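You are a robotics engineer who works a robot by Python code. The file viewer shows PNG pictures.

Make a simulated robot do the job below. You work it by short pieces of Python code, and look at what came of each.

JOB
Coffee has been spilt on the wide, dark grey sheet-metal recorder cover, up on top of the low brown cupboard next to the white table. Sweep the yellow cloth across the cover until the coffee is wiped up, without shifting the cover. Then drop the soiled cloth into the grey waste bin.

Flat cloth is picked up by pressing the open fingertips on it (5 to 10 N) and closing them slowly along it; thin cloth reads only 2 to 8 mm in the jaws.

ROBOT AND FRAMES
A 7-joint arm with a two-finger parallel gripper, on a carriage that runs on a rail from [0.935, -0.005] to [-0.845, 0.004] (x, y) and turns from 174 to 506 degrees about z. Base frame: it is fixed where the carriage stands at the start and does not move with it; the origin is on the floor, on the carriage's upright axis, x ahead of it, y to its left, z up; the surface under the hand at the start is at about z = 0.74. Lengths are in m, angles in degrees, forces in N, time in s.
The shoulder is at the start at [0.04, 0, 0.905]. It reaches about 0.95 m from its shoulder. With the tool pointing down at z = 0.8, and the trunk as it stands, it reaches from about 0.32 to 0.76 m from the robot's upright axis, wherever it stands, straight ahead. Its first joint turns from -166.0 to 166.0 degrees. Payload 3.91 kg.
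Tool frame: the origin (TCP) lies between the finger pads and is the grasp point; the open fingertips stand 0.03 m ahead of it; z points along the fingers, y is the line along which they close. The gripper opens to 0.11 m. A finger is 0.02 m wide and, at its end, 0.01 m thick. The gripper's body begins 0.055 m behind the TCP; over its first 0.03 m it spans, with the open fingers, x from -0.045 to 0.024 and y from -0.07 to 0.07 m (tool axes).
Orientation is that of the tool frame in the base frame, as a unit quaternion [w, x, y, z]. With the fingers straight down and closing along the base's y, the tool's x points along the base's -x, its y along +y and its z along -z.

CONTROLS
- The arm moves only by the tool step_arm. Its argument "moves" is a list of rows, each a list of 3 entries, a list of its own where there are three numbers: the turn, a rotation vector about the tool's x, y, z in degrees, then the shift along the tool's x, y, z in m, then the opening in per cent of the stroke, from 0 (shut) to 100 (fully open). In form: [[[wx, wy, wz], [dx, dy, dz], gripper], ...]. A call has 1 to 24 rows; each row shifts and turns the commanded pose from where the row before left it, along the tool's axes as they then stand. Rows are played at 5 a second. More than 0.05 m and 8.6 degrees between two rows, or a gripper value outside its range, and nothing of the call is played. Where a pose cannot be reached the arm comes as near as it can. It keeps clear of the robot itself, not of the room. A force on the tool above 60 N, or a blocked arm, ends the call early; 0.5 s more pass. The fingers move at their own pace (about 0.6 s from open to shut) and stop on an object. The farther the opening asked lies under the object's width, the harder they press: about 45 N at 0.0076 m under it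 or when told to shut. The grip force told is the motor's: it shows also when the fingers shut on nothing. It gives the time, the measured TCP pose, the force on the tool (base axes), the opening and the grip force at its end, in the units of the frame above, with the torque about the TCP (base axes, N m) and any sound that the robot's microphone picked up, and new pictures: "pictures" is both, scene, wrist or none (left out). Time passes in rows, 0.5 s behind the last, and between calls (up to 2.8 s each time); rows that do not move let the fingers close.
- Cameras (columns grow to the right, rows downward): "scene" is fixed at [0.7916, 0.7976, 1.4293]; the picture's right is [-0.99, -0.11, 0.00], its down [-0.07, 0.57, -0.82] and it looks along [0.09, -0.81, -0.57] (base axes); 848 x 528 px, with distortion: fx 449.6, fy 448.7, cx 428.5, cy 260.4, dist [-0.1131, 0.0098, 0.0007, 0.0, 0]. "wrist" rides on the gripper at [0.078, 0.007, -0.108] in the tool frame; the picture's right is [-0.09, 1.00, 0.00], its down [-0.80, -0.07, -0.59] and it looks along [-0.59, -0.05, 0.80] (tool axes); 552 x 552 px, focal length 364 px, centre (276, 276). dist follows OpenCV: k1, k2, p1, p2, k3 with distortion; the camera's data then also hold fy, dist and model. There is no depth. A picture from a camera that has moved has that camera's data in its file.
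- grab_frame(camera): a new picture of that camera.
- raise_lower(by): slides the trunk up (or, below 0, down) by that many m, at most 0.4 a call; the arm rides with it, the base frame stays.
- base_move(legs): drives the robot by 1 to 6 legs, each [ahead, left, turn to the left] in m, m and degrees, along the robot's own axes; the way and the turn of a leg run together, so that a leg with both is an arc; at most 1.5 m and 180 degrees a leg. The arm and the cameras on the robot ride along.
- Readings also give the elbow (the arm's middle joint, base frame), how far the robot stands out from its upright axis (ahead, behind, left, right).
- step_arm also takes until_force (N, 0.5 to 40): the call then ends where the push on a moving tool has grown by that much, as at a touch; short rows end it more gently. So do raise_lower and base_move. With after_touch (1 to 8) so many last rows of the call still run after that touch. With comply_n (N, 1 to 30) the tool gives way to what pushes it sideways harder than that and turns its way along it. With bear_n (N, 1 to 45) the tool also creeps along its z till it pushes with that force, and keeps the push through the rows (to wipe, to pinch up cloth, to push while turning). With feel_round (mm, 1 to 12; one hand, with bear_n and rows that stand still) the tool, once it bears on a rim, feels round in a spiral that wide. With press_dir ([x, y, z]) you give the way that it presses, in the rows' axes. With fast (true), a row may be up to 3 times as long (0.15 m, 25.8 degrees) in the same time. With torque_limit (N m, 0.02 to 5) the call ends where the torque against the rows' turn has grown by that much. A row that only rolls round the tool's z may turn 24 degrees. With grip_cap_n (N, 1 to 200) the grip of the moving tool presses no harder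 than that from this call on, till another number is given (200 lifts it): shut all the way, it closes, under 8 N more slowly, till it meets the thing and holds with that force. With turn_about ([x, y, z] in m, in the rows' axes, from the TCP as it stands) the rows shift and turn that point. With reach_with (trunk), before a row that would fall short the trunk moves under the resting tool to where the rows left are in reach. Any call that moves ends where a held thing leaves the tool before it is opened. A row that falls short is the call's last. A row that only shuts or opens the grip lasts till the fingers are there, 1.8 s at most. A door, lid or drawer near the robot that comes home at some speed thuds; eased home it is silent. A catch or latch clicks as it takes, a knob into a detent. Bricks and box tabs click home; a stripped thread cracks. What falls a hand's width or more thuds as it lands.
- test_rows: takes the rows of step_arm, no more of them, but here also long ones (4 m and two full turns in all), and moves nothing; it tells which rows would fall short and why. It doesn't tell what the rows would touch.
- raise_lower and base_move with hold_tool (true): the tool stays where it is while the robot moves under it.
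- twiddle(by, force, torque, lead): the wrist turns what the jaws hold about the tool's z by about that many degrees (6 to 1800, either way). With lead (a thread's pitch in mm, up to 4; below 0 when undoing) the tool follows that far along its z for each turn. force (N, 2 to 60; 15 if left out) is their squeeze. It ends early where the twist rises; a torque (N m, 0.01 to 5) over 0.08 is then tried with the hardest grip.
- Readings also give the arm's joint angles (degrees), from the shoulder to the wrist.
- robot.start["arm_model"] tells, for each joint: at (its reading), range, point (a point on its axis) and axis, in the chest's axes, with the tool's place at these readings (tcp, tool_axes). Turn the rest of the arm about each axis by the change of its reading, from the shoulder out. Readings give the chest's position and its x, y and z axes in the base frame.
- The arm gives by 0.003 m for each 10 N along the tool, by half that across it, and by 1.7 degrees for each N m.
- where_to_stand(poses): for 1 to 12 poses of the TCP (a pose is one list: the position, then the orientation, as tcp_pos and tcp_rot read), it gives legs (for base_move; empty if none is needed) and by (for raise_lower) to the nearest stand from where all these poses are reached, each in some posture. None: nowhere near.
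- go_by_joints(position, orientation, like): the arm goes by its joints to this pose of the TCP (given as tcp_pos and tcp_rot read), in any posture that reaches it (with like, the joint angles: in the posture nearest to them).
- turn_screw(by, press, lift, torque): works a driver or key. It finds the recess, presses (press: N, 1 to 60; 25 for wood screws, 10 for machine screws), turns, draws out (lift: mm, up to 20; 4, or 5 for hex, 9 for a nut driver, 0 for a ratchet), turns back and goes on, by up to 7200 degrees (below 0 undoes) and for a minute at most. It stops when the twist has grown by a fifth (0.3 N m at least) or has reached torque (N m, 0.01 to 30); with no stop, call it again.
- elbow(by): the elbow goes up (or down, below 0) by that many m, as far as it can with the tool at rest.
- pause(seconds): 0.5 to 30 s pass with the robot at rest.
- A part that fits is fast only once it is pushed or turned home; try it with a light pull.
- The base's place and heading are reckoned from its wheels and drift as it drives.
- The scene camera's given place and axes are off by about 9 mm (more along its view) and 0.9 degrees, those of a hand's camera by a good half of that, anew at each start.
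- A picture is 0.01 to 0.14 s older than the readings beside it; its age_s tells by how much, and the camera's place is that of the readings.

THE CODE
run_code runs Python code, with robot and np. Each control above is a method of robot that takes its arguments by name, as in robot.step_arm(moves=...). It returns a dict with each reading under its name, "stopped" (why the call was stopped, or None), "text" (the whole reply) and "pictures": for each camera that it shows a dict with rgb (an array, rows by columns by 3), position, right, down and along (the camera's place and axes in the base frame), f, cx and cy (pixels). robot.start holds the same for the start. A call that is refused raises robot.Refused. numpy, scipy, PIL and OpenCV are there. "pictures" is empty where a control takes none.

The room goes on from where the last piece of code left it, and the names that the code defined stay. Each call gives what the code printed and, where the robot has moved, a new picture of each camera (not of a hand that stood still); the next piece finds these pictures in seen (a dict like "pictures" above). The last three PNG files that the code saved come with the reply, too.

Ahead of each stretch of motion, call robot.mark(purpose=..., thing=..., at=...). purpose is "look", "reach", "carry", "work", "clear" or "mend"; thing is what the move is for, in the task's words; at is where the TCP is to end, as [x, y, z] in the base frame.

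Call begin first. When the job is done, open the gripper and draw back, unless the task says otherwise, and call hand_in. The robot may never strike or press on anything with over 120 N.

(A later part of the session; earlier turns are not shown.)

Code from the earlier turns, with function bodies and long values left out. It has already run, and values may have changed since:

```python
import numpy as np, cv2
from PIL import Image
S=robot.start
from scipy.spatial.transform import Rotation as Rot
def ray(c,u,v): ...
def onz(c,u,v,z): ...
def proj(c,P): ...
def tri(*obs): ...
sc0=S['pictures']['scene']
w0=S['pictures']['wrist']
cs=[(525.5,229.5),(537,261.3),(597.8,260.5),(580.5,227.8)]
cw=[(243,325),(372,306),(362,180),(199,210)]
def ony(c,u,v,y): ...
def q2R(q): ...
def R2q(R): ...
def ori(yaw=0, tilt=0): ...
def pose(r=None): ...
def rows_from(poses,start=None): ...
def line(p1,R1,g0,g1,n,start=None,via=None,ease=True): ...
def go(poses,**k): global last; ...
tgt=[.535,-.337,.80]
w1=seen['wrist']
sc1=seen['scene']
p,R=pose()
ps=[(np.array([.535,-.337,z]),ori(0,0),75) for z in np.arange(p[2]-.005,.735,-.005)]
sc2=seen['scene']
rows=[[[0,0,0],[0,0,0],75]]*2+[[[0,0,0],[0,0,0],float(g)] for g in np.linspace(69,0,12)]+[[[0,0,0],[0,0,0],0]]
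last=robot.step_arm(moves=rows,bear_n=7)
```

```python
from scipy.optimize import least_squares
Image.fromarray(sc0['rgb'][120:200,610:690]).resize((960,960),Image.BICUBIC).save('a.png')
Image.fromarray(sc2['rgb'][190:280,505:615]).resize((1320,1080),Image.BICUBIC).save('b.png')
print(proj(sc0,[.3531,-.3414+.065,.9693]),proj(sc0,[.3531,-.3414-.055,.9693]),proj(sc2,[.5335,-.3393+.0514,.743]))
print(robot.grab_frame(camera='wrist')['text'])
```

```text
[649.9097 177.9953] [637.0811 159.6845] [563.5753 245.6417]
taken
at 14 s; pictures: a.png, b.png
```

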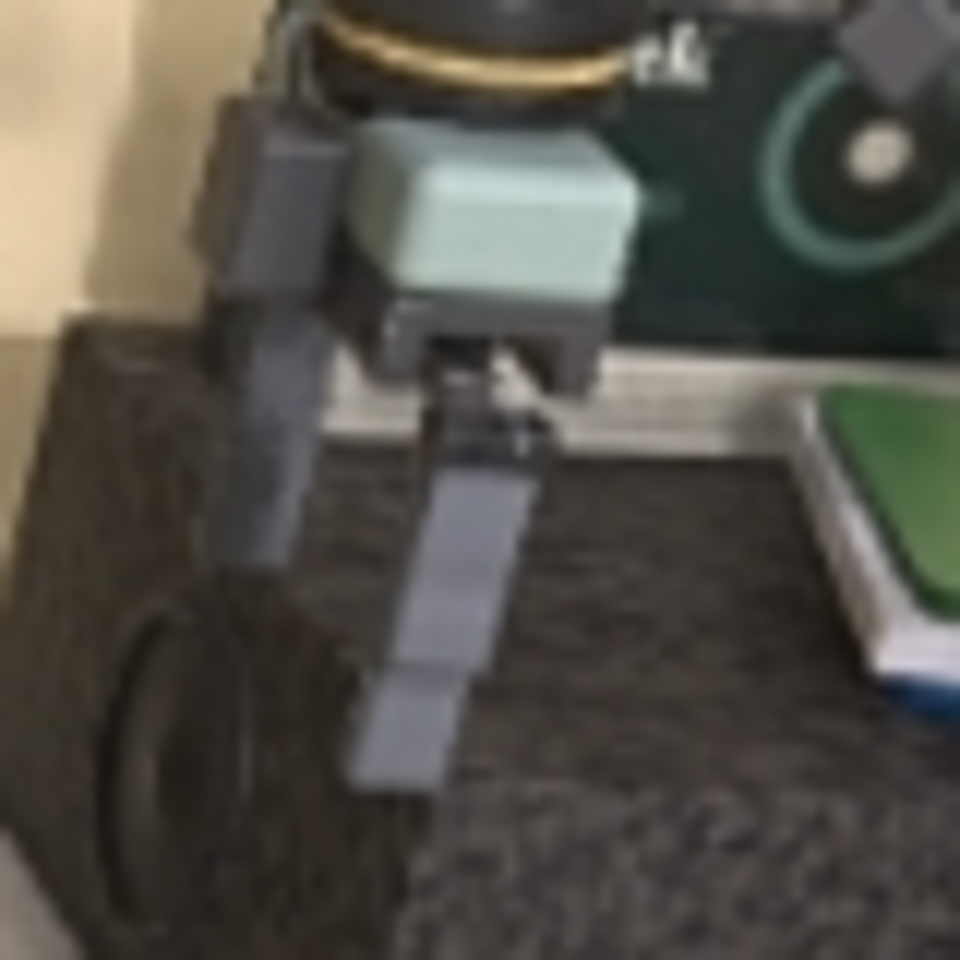

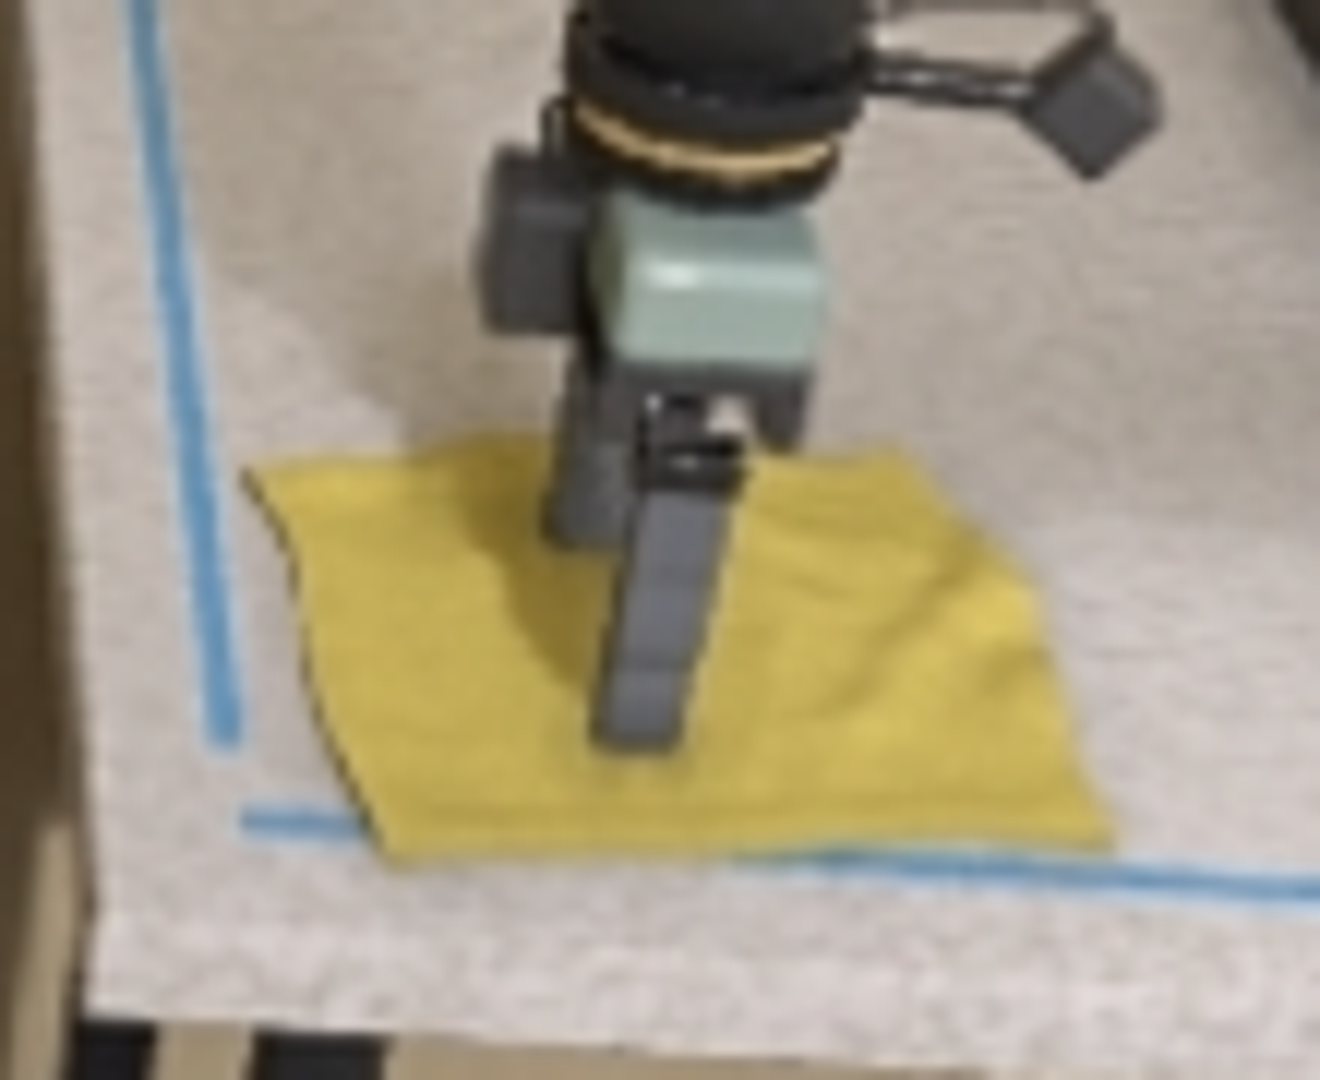

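```python
cal=[([.3531,-.3414+.065,.9693],(642.4,185.2),1),([.3531,-.3414-.055,.9693],(630.3,167),1),([.5335,-.3393+.0514,.743],(557.7,252.0),1),([.5335,-.3393-.0414,.743],(553.6,235.2),1)]
for a,b in zip(cs,cw): cal.append((onz(w0,*b,.742),(a[0]-.5,a[1]-.5),.35))
def adj(c,x):
    c=dict(c);R=Rot.from_rotvec(x[:3])
    for k in('right','down','along'): c[k]=R.apply(c[k])
    c['position']=c['position']+x[3:6];return c
def fit():
    def res(x):
        c=adj(sc0,x)
        return np.concatenate([(proj(c,P)-uv)*w*2 for P,uv,w in cal]+[x[:3]/np.radians(.7),x[3:]/.008])
    return least_squares(res,np.zeros(6))
s=fit();print(np.degrees(s.x[:3]),s.x[3:],s.fun)
SC=adj(sc0,s.x)
print('floor', [onz(SC,*p,0) for p in [(461,364),(290,338),(509,413),(475,304),(278,314),(160,527),(730,335)]])
print('table',[onz(SC,*p,.74) for p in [(506,167.5),(513,267.5),(770,282)]])
for z in [.78,.8,.82]:
    print(z,[onz(SC,*p,z) for p in [(249.5,177),(473,194),(485.5,151)]])
for zc in [.78,.79,.80]:
    b1=onz(SC,470,176,zc);b2=onz(SC,368.6,169.5,zc)
    t1=ony(SC,470.7,156.7,b1[1]);t2=ony(SC,367.7,149.5,b2[1])
    zt=(t1[2]+t2[2])/2
    print(zc,b1,b2,t1,t2,'\n  ',[onz(SC,*p,zt) for p in [(386.5,127.8),(478,134),(423,141.9)]])
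    print('  drawers',onz(SC,356,157.5,zc),onz(SC,286,153.5,zc),ony(SC,353,113,onz(SC,356,157.5,zc)[1]))
for z in [.25,.28,.3,.33]:
    pts=np.array([onz(SC,*p,z) for p in [(200,439),(246,397.5),(279,419),(234,462.5),(212,414),(266,450),(268,402),(209,457)]])
    A=np.c_[2*pts[:,:2],np.ones(len(pts))];q=np.linalg.lstsq(A,(pts[:,:2]**2).sum(1),rcond=None)[0]
    print(z,q[:2],np.sqrt(q[2]+q[0]**2+q[1]**2))
print([onz(SC,*p,0) for p in [(256,501),(288,470),(236,494),(276,493)]])
```

```text
[-0.6951  0.1406 -0.4467] [-0.0024  0.0053  0.0081] [ 0.6718 -0.1223 -0.2528 -0.1618  0.3828  0.0713  0.5074  0.0703 -1.4088
 -0.4512 -1.5124 -0.078  -0.3706  0.1812 -0.458   0.5727 -0.9931  0.2008
 -0.6381 -0.3005  0.6567  1.0115]
floor [array([ 0.7865, -0.5224,  0.    ]), array([ 1.5679, -0.5892,  0.    ]), array([ 0.5908, -0.2891,  0.    ]), array([ 0.7366, -0.9275,  0.    ]), array([ 1.6857, -0.7418,  0.    ]), array([1.6945, 0.3022, 0.    ]), array([-0.4966, -0.8161,  0.    ])]
table [array([ 0.6576, -0.8969,  0.74  ]), array([ 0.6648, -0.2011,  0.74  ]), array([-0.0541, -0.2107,  0.74  ])]
0.78 [array([ 1.5956, -0.615 ,  0.78  ]), array([ 0.7836, -0.556 ,  0.78  ]), array([ 0.742 , -0.9635,  0.78  ])]
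0.8 [array([ 1.5711, -0.5719,  0.8   ]), array([ 0.7838, -0.5147,  0.8   ]), array([ 0.7434, -0.9098,  0.8   ])]
0.82 [array([ 1.5466, -0.5288,  0.82  ]), array([ 0.784 , -0.4733,  0.82  ]), array([ 0.7448, -0.856 ,  0.82  ])]
0.78 [ 0.7978 -0.7026  0.78  ] [ 1.1728 -0.7199  0.78  ] [ 0.7991 -0.7026  0.8535] [ 1.1709 -0.7199  0.858 ] 
   [array([ 1.1511, -0.9808,  0.8557]), array([ 0.7768, -0.9466,  0.8557]), array([ 0.9823, -0.8274,  0.8557])]
  drawers [ 1.2488 -0.8333  0.78  ] [ 1.5469 -0.8531  0.78  ] [ 1.2462 -0.8333  0.9573]
0.79 [ 0.7976 -0.6797  0.79  ] [ 1.167  -0.6967  0.79  ] [ 0.799  -0.6797  0.8624] [ 1.1651 -0.6967  0.8668] 
   [array([ 1.1456, -0.9537,  0.8646]), array([ 0.777 , -0.92  ,  0.8646]), array([ 0.9794, -0.8026,  0.8646])]
  drawers [ 1.2418 -0.8084  0.79  ] [ 1.5354 -0.8279  0.79  ] [ 1.2393 -0.8084  0.9646]
0.8 [ 0.7975 -0.6568  0.8   ] [ 1.1611 -0.6736  0.8   ] [ 0.7988 -0.6568  0.8712] [ 1.1593 -0.6736  0.8756] 
   [array([ 1.1401, -0.9265,  0.8734]), array([ 0.7772, -0.8933,  0.8734]), array([ 0.9764, -0.7778,  0.8734])]
  drawers [ 1.2348 -0.7835  0.8   ] [ 1.5239 -0.8027  0.8   ] [ 1.2323 -0.7835  0.9719]
0.25 [1.4493 0.0593] 0.12100637529723735
0.28 [1.4326 0.0781] 0.1179490950661914
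0.3 [1.4215 0.0906] 0.11591090824549523
0.33 [1.4048 0.1094] 0.11285362801445102
[array([1.4184, 0.1628, 0.    ]), array([1.3508, 0.0389, 0.    ]), array([1.4946, 0.1505, 0.    ]), array([1.3625, 0.1257, 0.    ])]
at 14 s; pictures: none, as the robot has not moved
```

```python
robot.mark(purpose='carry',thing='yellow cloth',at=[.96,-.66,1.07])
ps=line([.58,-.306,.88],ori(-30,20),0,0,8,via=[.535,-.339,.87])
print(robot.test_rows(moves=rows_from(ps))['text'])
go(ps)
if last['stopped'] is None and last['finger_gap']>.0015:
    last=robot.raise_lower(by=.19);print(last['text'])
```

```text
every row is in reach
time_s: 16.4
tcp_pos: [0.5795, -0.3057, 0.8788]
tcp_rot: [0.169, 0.253, 0.951, -0.045]
contact_force: [-0.6, -0.1, -0.5]
wrist_torque: [0.01, 0.01, 0.06]
finger_gap: 0.0082
grasp_force: 9.2
joint angles: [30.7, 29.2, 1.8, 90.8, -1.7, 39.9, 1.7]
elbow: [0.2255, -0.1101, 1.2183]
joints allow a turn about the tool's z of: [210.0, -210.0]
trunk travel left (down, up): [-0.35, 0.24]
robot x, y, heading: [0.0014, -0.0012, -0.1]
stands out: [1.146, 1.055, 0.243, 0.355]
chest position: [-0.0001, 0.0002, 0.9054]
chest axes: [[1.0, 0.0, 0.0001], [0.0, 1.0, 0.0], [-0.0001, 0.0, 1.0]]
time_s: 19.4
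tcp_pos: [0.5795, -0.3049, 1.0684]
tcp_rot: [0.169, 0.253, 0.952, -0.045]
contact_force: [-0.6, 0.1, -0.1]
wrist_torque: [-0.01, 0.04, 0.06]
finger_gap: 0.0082
grasp_force: 9.4
joint angles: [30.9, 29.3, 2.0, 90.8, -1.8, 39.8, 1.7]
elbow: [0.2274, -0.1121, 1.4088]
trunk travel left (down, up): [-0.54, 0.05]
robot x, y, heading: [0.0014, -0.0012, -0.1]
stands out: [1.146, 1.055, 0.243, 0.355]
chest position: [-0.0002, 0.0, 1.0947]
chest axes: [[1.0, 0.0, 0.0], [0.0, 1.0, 0.0], [0.0, 0.0, 1.0]]
at 19 s; pictures: scene, wrist
```

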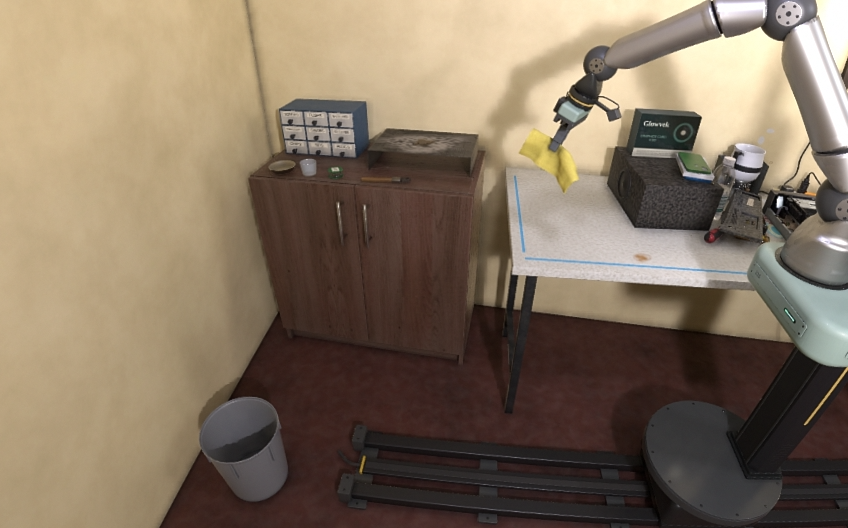

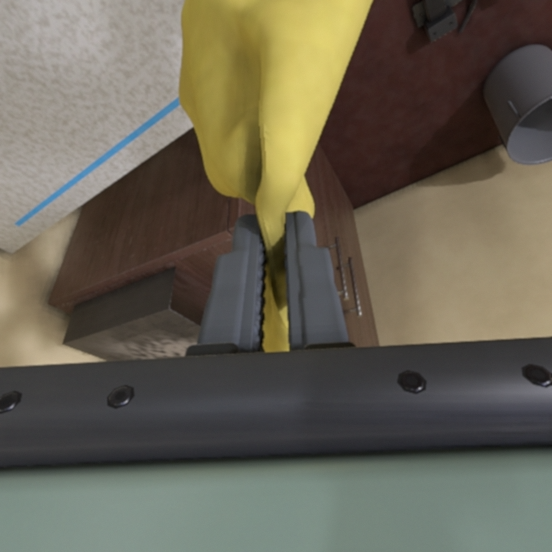

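```python
w3=seen['wrist']; sc3=seen['scene']
print('front bottom',tri((SC,470,176),(w3,175,265)))
print('front top',tri((SC,470.7,156.7),(w3,171,309)))
print('back top',tri((SC,478,134),(w3,63,343)))
print('cupb corner',tri((SC,485.5,151),(w3,50,304)))
last=robot.base_move(legs=[[.935,.33,-60]]);print(last['text'])
```

```text
front bottom (array([ 0.7959, -0.6416,  0.8033]), [0.003460022853205357, 0.0034600228532054708])
front top (array([ 0.7988, -0.6402,  0.878 ]), [0.0002949934263303849, 0.0002949934263302155])
back top (array([ 0.7771, -0.8957,  0.8722]), [0.0004291012175062058, 0.0004291012175062744])
cupb corner (array([ 0.7436, -0.9189,  0.7979]), [0.001268607559424311, 0.0012686075594243416])
time_s: 24.7
tcp_pos: [0.9823, -0.6589, 1.0701]
tcp_rot: [0.125, 0.686, 0.706, -0.122]
contact_force: [0.3, 0.8, -0.3]
wrist_torque: [0.03, 0.01, 0.04]
finger_gap: 0.0078
grasp_force: 7.8
joint angles: [30.9, 29.2, 2.0, 90.7, -1.8, 39.9, 1.7]
elbow: [0.9632, -0.2596, 1.4103]
trunk travel left (down, up): [-0.54, 0.05]
robot x, y, heading: [0.9411, -0.0026, -58.5]
stands out: [0.611, 1.153, 0.243, 1.755]
chest position: [0.9395, -0.0052, 1.0944]
chest axes: [[0.5238, -0.8518, 0.0], [0.8518, 0.5238, 0.0002], [-0.0001, -0.0001, 1.0]]
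cut short: leg 1
at 25 s; pictures: scene, wrist
```

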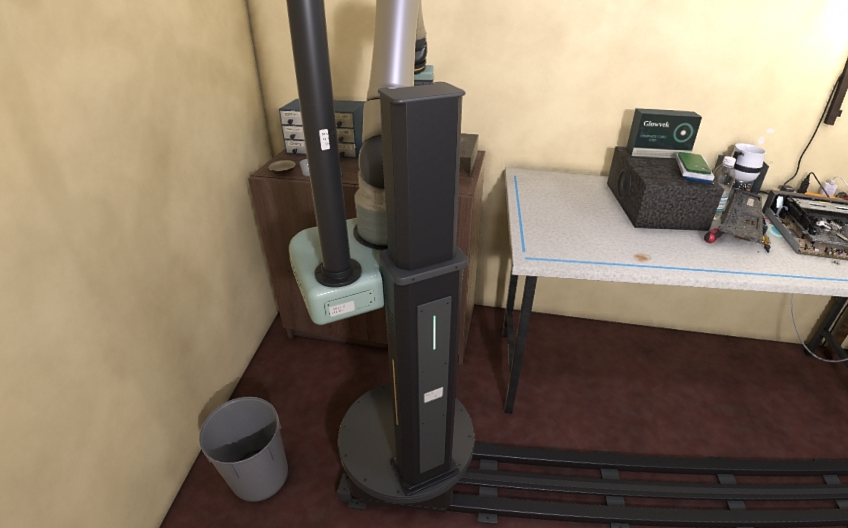

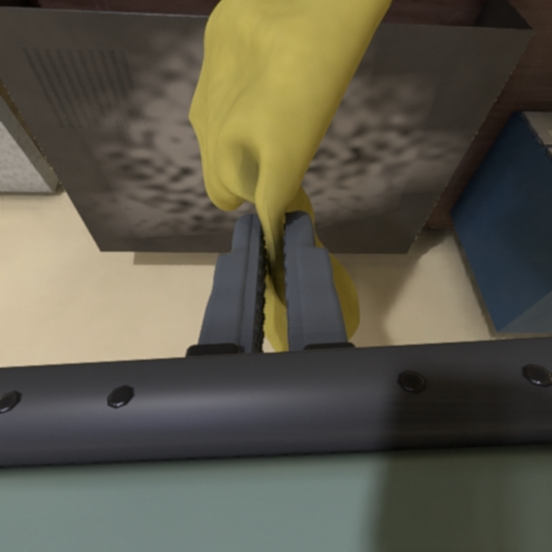

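```python
w4=seen['wrist']
for a,b in [((478,134),(100,251)),((386.5,127.8),(408,254)),((367.7,149.5),(533,30))]:
    print(tri((SC,*a),(w4,*b)),onz(w4,*b,.875),onz(SC,*a,.875))
print(tri((w3,63,343),(w4,100,251)))
avg=np.mean([c['rgb'].astype(float) for c in (sc0,sc1,sc2,sc3)],axis=0)
def rect(c,img,z,x0=.76,x1=1.20,y0=-.62,y1=-.94,s=3000):
    xs=np.arange(x0,x1,1/s); ys=np.arange(y0,y1,-1/s)
    X,Y=np.meshgrid(xs,ys); P=np.stack([X,Y,np.full_like(X,z)],-1)-c['position']
    x=P@c['right']/(P@c['along']); y=P@c['down']/(P@c['along'])
    if 'dist' in c:
        k1,k2,p1,p2,k3=c['dist']; r2=x*x+y*y; f=1+k1*r2+k2*r2*r2
        x,y=x*f+2*p1*x*y, y*f+p1*(r2+2*y*y)
    o=cv2.remap(img.astype(np.float32),(c['cx']+c['f']*x).astype(np.float32),(c['cy']+c.get('fy',c['f'])*y).astype(np.float32),cv2.INTER_CUBIC)
    o=np.clip(o*1.6,0,255).astype(np.uint8).copy()
    for xx in np.arange(.8,1.2,.05):
        u=int((xx-x0)*s); cv2.line(o,(u,0),(u,15),(0,255,255),1); cv2.putText(o,'%.2f'%xx,(u-20,32),0,.55,(0,255,255),1)
    for yy in np.arange(-.65,-.94,-.05):
        v=int((y0-yy)*s); cv2.line(o,(0,v),(15,v),(0,255,255),1); cv2.putText(o,'%.2f'%yy,(18,v+5),0,.55,(0,255,255),1)
    return o
Image.fromarray(rect(SC,avg,.875)).save('a.png')
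Image.fromarray(rect(w4,w4['rgb'],.875)).save('b.png')
```

```text
(array([ 0.7766, -0.8725,  0.8814]), [0.0012329757793982858, 0.0012329757793980366]) [ 0.77  -0.882  0.875] [ 0.7772 -0.8886  0.875 ]
(array([ 1.1398, -0.9216,  0.8754]), [0.000743836077441187, 0.0007438360774415757]) [ 1.1409 -0.9226  0.875 ] [ 1.1392 -0.9218  0.875 ]
(array([ 1.1598, -0.6717,  0.877 ]), [0.0010916654639896064, 0.0010916654639899245]) [ 1.1623 -0.6728  0.875 ] [ 1.1597 -0.6752  0.875 ]
(array([ 0.7708, -0.8806,  0.8771]), [0.0008587077113974672, 0.0008587077113976762])
at 25 s; pictures: a.png, b.png
```

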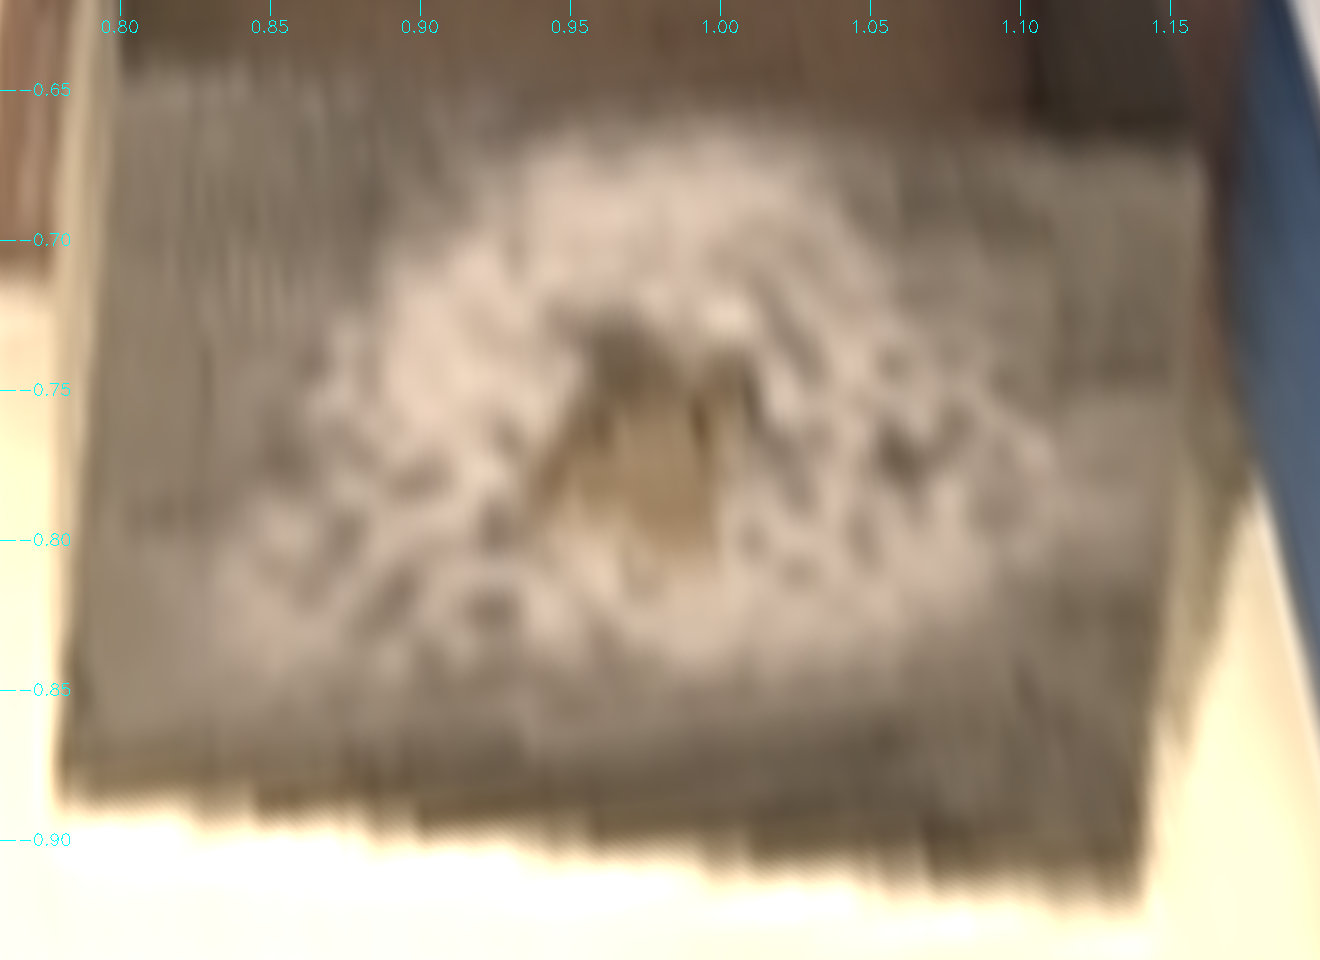

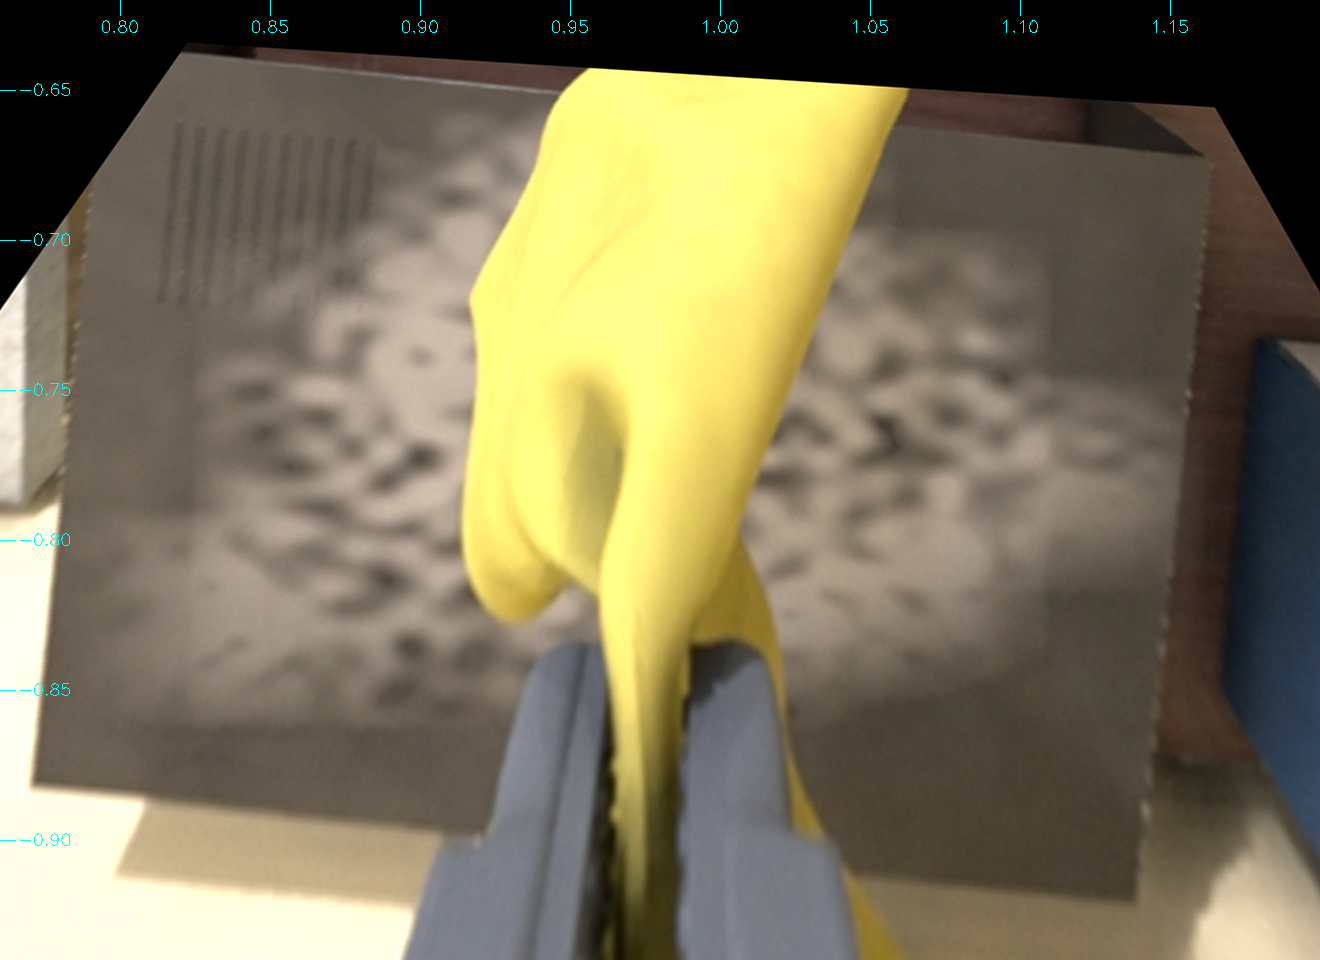

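```python
print('hang',ony(SC,564,192,-.29))
Rw=ori(-90,20)
tst=[(np.array(p),Rw,0) for p in [(.88,-.76,1.02),(.89,-.775,.907),(1.06,-.79,.907),(1.06,-.815,.907),(.89,-.815,.907),(.89,-.74,.907),(1.06,-.74,.907)]]
print(robot.test_rows(moves=rows_from(tst))['text'])
robot.mark(purpose='carry',thing='yellow cloth',at=[.875,-.765,1.015])
go(line([.875,-.765,1.015],Rw,0,0,7,via=[.91,-.73,1.06]))
w5=robot.grab_frame(camera='wrist')['pictures']['wrist']
Image.fromarray(rect(w5,w5['rgb'],.876)).save('b.png')
```

```text
hang [ 0.547  -0.29    0.9296]
every row is in reach
time_s: 27.9
tcp_pos: [0.8769, -0.7633, 1.0144]
tcp_rot: [0.125, 0.696, 0.697, -0.121]
contact_force: [-0.2, -0.5, 0.7]
wrist_torque: [-0.01, -0.03, 0.07]
finger_gap: 0.0078
grasp_force: 8.1
joint angles: [40.3, 49.5, 2.6, 63.6, 1.0, 47.1, -8.0]
elbow: [0.9135, -0.3495, 1.3135]
joints allow a turn about the tool's z of: [200.0, -190.0]
trunk travel left (down, up): [-0.54, 0.05]
robot x, y, heading: [0.9414, -0.0026, -58.5]
stands out: [0.645, 1.153, 0.243, 1.755]
chest position: [0.94, -0.0049, 1.0944]
chest axes: [[0.5238, -0.8519, 0.0002], [0.8519, 0.5238, -0.0001], [0.0, 0.0002, 1.0]]
at 28 s; pictures: scene, wrist, b.png
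```

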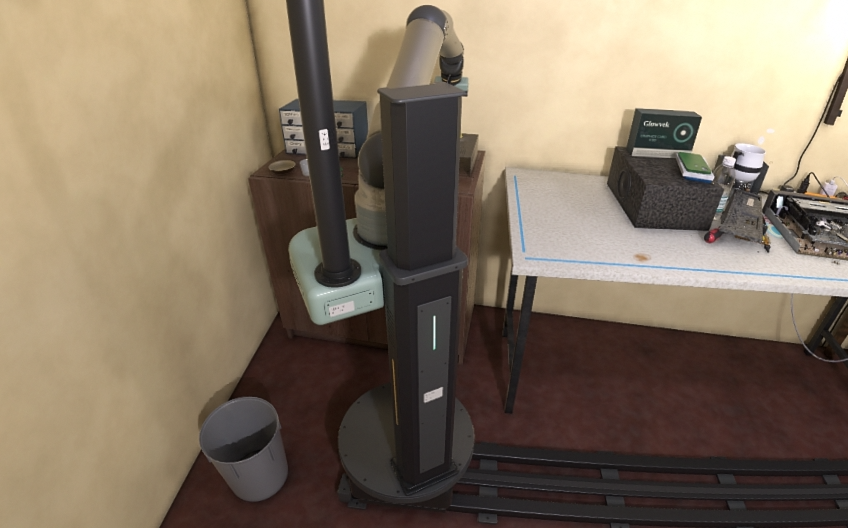

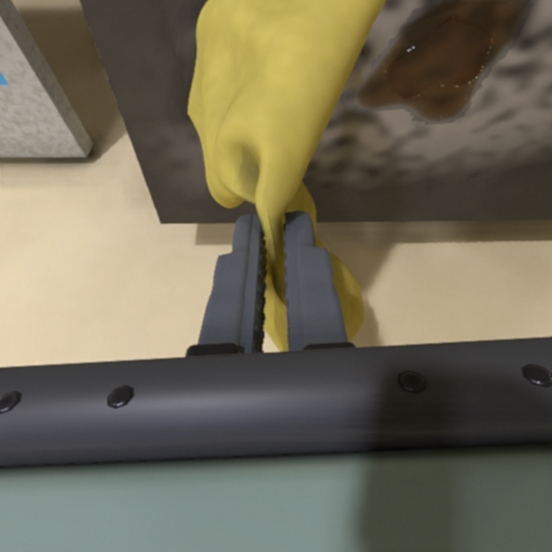

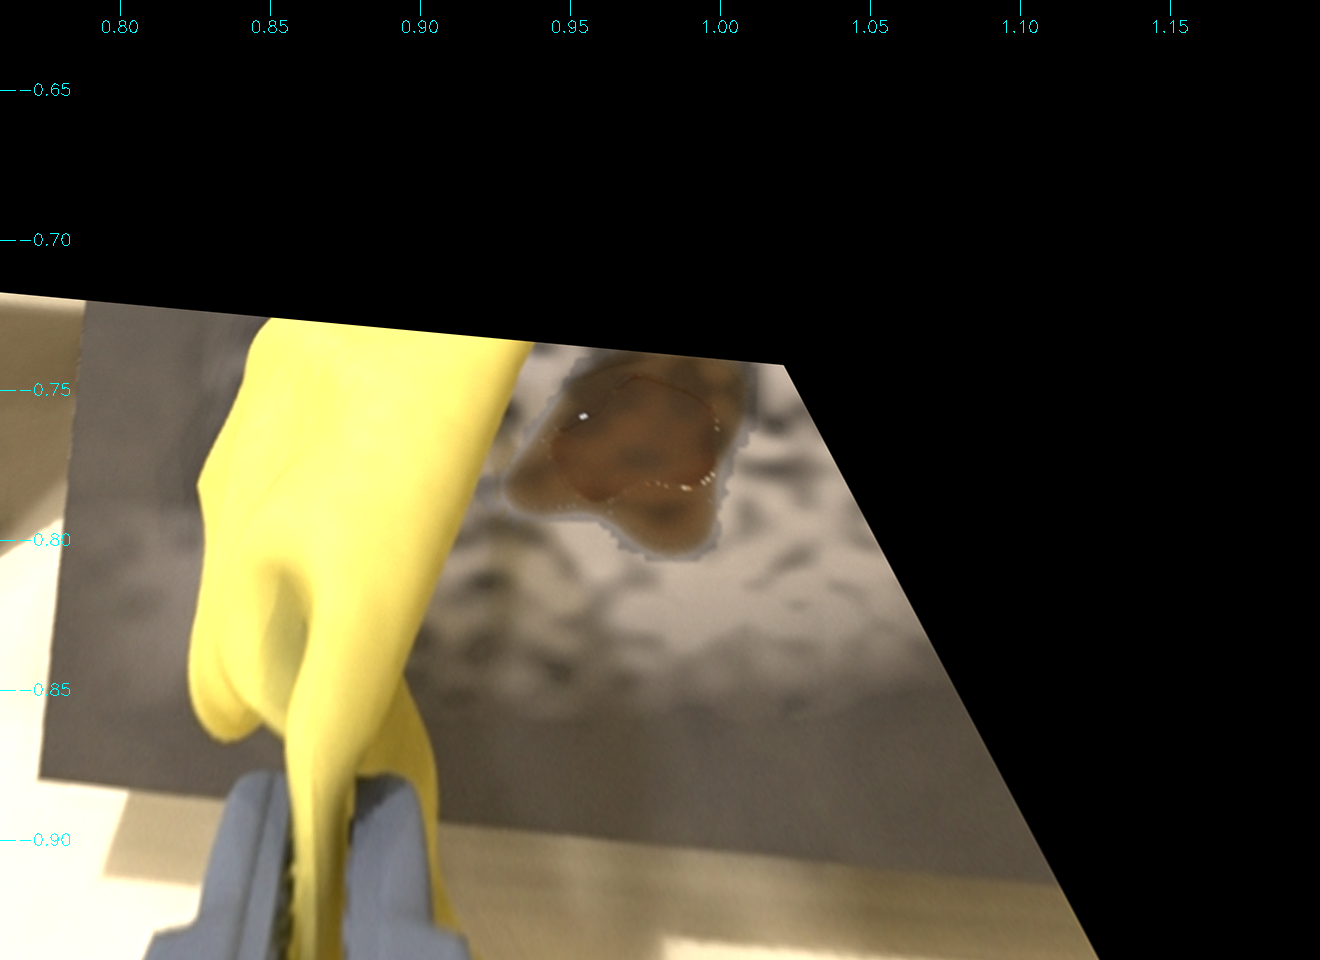

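```python
robot.mark(purpose='work',thing='coffee on the recorder cover',at=[.90,-.768,.912])
go(line([.895,-.768,.94],Rw,0,0,6))
p,R=pose()
ps=[(np.array([.895+.001*(i+1),-.768,z]),Rw,0) for i,z in enumerate(np.arange(p[2]-.004,.898,-.004))]
go(ps,until_force=3)
```

```text
time_s: 29.6
tcp_pos: [0.8929, -0.7684, 0.9377]
tcp_rot: [0.12, 0.695, 0.698, -0.124]
contact_force: [0.3, -0.2, -0.8]
wrist_torque: [0.0, 0.0, 0.06]
finger_gap: 0.0077
grasp_force: 8.2
joint angles: [38.2, 55.2, 1.7, 65.3, 0.5, 39.5, -6.5]
elbow: [0.9241, -0.3709, 1.281]
joints allow a turn about the tool's z of: [210.0, -190.0]
trunk travel left (down, up): [-0.54, 0.05]
robot x, y, heading: [0.9413, -0.0026, -58.5]
stands out: [0.659, 1.153, 0.243, 1.755]
chest position: [0.9399, -0.0052, 1.0944]
chest axes: [[0.5237, -0.8519, -0.0001], [0.8519, 0.5237, 0.0001], [0.0, -0.0001, 1.0]]
time_s: 31.7
tcp_pos: [0.9024, -0.7701, 0.9167]
tcp_rot: [0.125, 0.697, 0.695, -0.123]
contact_force: [0.5, -0.5, 2.1]
wrist_torque: [0.02, 0.04, 0.04]
finger_gap: 0.0078
grasp_force: 8.2
joint angles: [37.5, 56.8, 1.6, 65.8, 0.8, 37.4, -5.6]
elbow: [0.9265, -0.3775, 1.2731]
joints allow a turn about the tool's z of: [210.0, -200.0]
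trunk travel left (down, up): [-0.54, 0.05]
robot x, y, heading: [0.9414, -0.0026, -58.5]
stands out: [0.664, 1.153, 0.243, 1.755]
chest position: [0.94, -0.005, 1.0944]
chest axes: [[0.5238, -0.8519, 0.0001], [0.8519, 0.5238, -0.0001], [0.0, 0.0001, 1.0]]
stopped in row 8: the force on the tool changed by as much as was asked; the commanded pose now lies on the row's line, as far along as the tool got
at 32 s; pictures: scene, wrist
```

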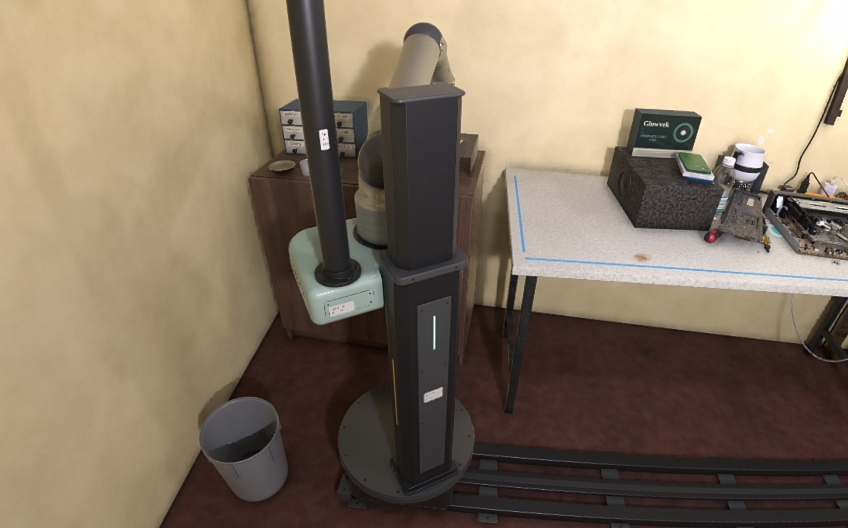

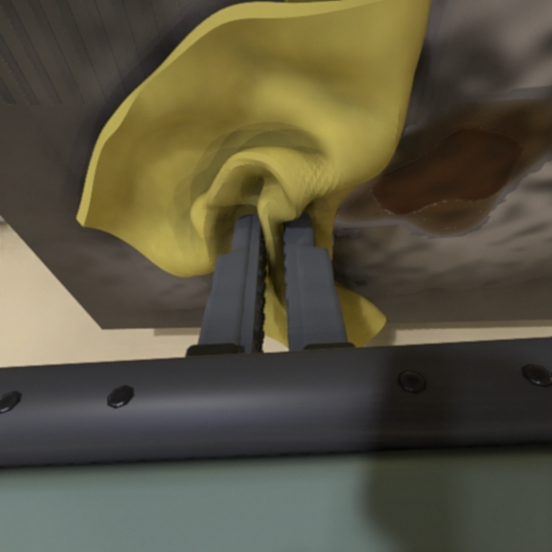

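```python
w6=seen['wrist']
Image.fromarray(rect(w6,w6['rgb'],.876)).save('b.png')
print(tri((w4,100,251),(w6,103,329)),onz(w6,103,329,.876))
```

```text
(array([ 0.7744, -0.8768,  0.8794]), [0.0008820710381594679, 0.0008820710381592236]) [ 0.7711 -0.8837  0.876 ]
at 32 s; pictures: b.png
```

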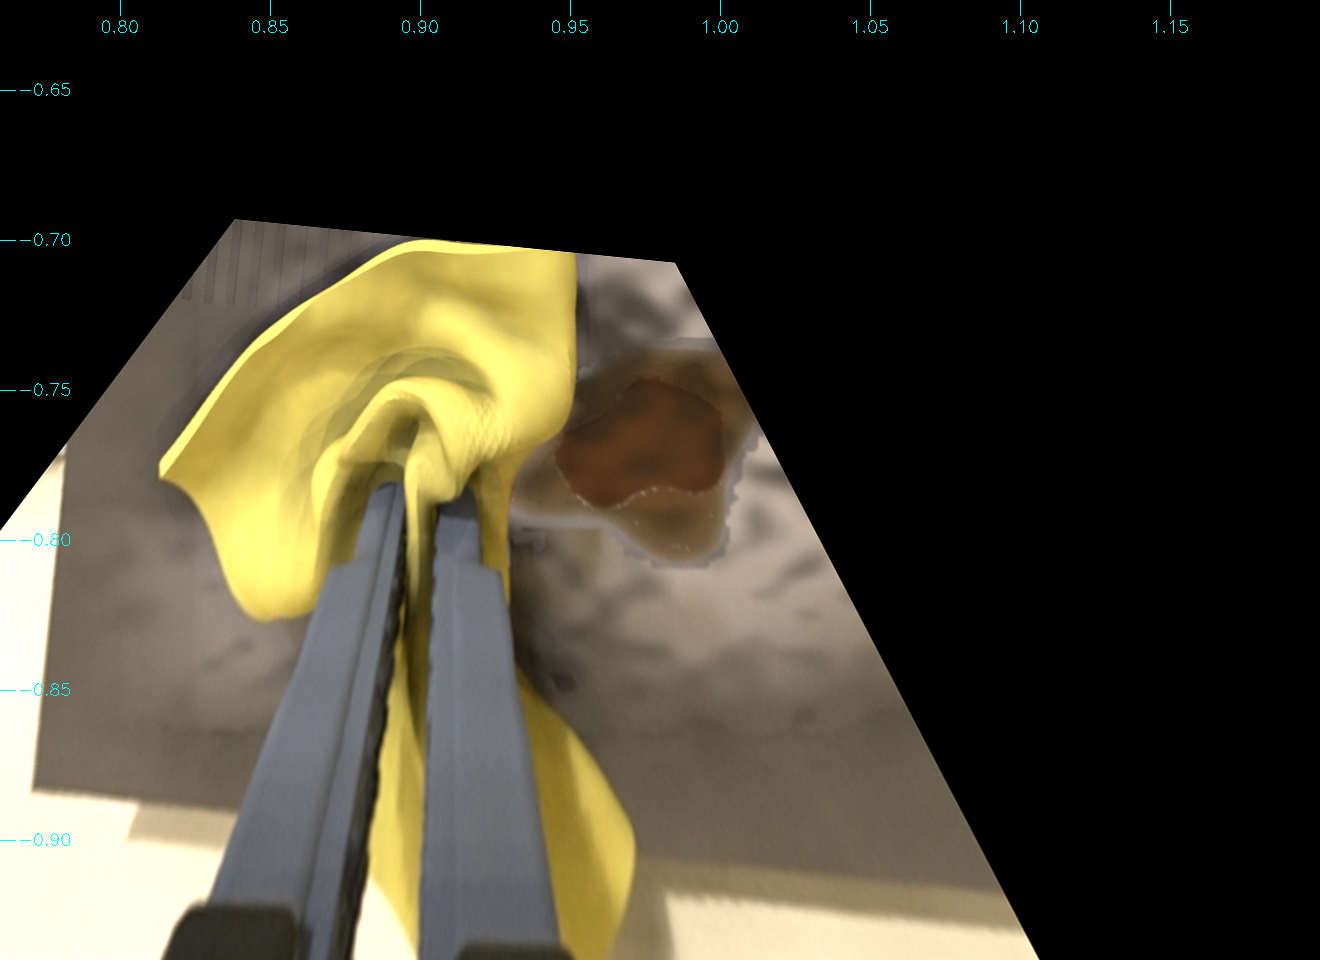

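```python
def wipe(pts,step=.008,n=3):
    global last
    p,R=pose(); z=p[2]
    pts=np.array([p[:2]]+[list(a) for a in pts],float)
    L=np.r_[0,np.cumsum(np.linalg.norm(np.diff(pts,axis=0),axis=1))]
    k=min(24,int(np.ceil(L[-1]/step))); s=np.linspace(0,L[-1],k+1)[1:]
    ps=[(np.array([np.interp(a,L,pts[:,0]),np.interp(a,L,pts[:,1]),z]),Rw,0) for a in s]
    rows=rows_from(ps,start=(p,Rw))
    last=robot.step_arm(moves=rows,bear_n=n,press_dir=[float(a) for a in Rw.inv().apply([0,0,-1])]); print(last['text'])
robot.mark(purpose='work',thing='coffee on the recorder cover',at=[1.065,-.775,.915])
wipe([(1.065,-.775)])
w7=robot.grab_frame(camera='wrist')['pictures']['wrist']
Image.fromarray(rect(w7,w7['rgb'],.877)).save('b.png')
```

```text
time_s: 36.4
tcp_pos: [1.063, -0.7745, 0.9163]
tcp_rot: [0.122, 0.698, 0.694, -0.124]
contact_force: [-0.1, 0.3, 1.7]
wrist_torque: [0.02, 0.01, -0.02]
finger_gap: 0.0078
grasp_force: 7.7
joint angles: [21.0, 58.6, -3.5, 62.4, -0.4, 39.3, 9.7]
elbow: [1.0244, -0.3797, 1.2585]
joints allow a turn about the tool's z of: [190.0, -210.0]
trunk travel left (down, up): [-0.54, 0.05]
robot x, y, heading: [0.9413, -0.0026, -58.5]
stands out: [0.752, 1.153, 0.243, 1.755]
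chest position: [0.9398, -0.0049, 1.0944]
chest axes: [[0.5237, -0.8519, 0.0003], [0.8519, 0.5237, 0.0001], [-0.0002, 0.0002, 1.0]]
at 36 s; pictures: scene, wrist, b.png
```

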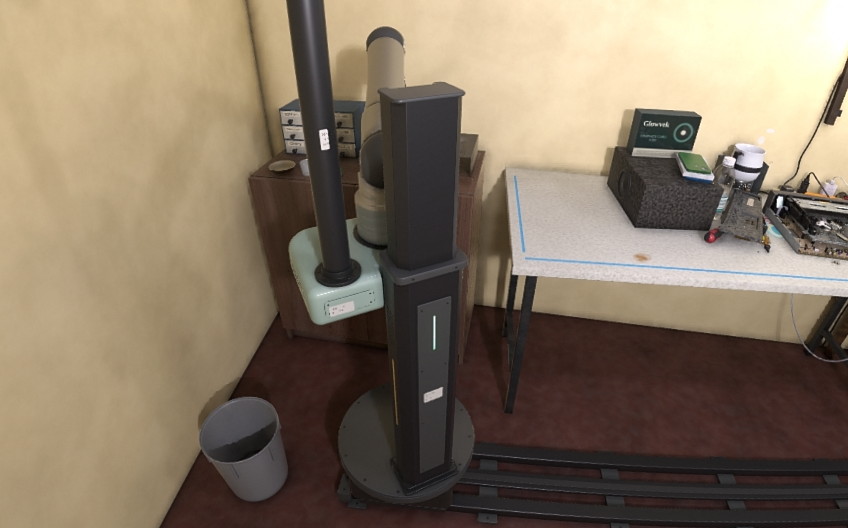

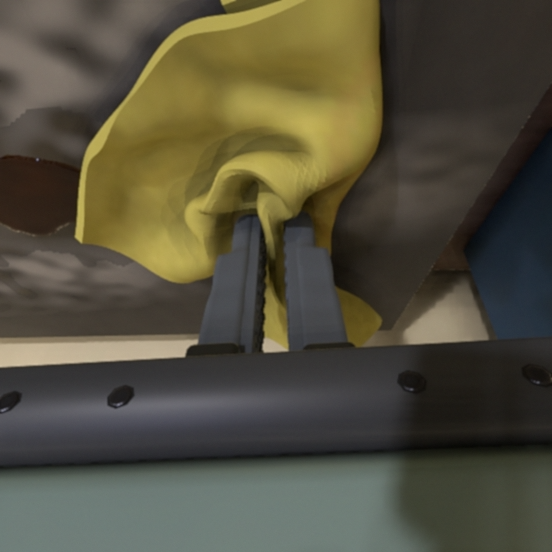

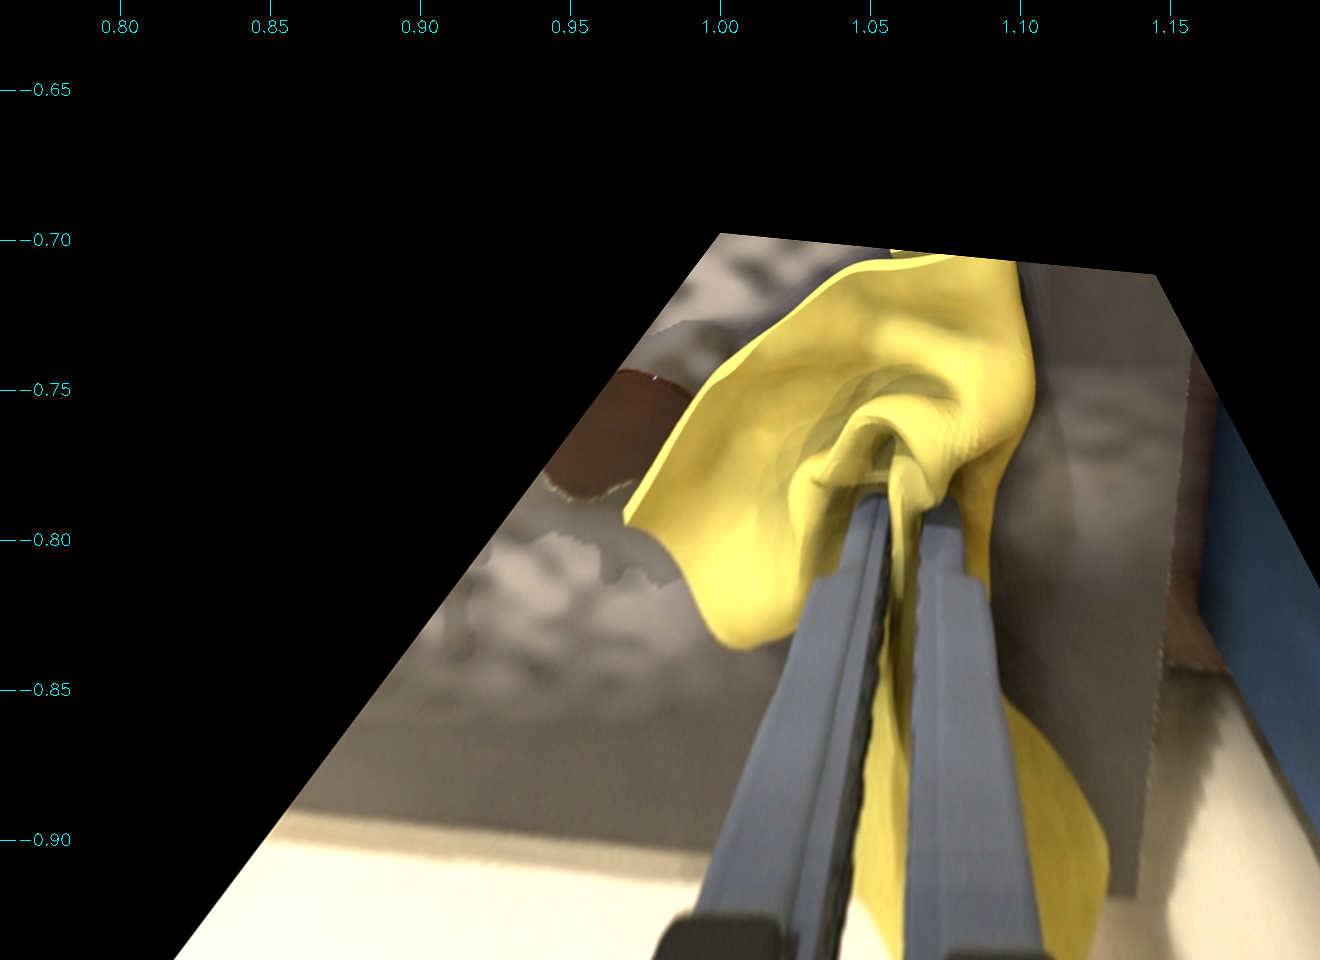

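```python
robot.mark(purpose='work',thing='coffee on the recorder cover',at=[.90,-.765,.915])
wipe([(1.03,-.767),(.90,-.765)],step=.007,n=4)
w8=robot.grab_frame(camera='wrist')['pictures']['wrist']
Image.fromarray(rect(w8,w8['rgb'],.877)).save('b.png')
```

```text
time_s: 41.6
tcp_pos: [0.9024, -0.7655, 0.9158]
tcp_rot: [0.124, 0.697, 0.695, -0.122]
contact_force: [1.0, 0.3, 3.7]
wrist_torque: [-0.01, 0.01, 0.08]
finger_gap: 0.0078
grasp_force: 7.6
joint angles: [37.5, 56.1, 1.5, 67.5, 1.2, 36.4, -6.0]
elbow: [0.9269, -0.3732, 1.272]
joints allow a turn about the tool's z of: [210.0, -200.0]
trunk travel left (down, up): [-0.54, 0.05]
robot x, y, heading: [0.9413, -0.0026, -58.5]
stands out: [0.66, 1.153, 0.243, 1.755]
chest position: [0.9399, -0.0049, 1.0944]
chest axes: [[0.5237, -0.8519, 0.0002], [0.8519, 0.5237, -0.0001], [0.0, 0.0002, 1.0]]
at 42 s; pictures: scene, wrist, b.png
```

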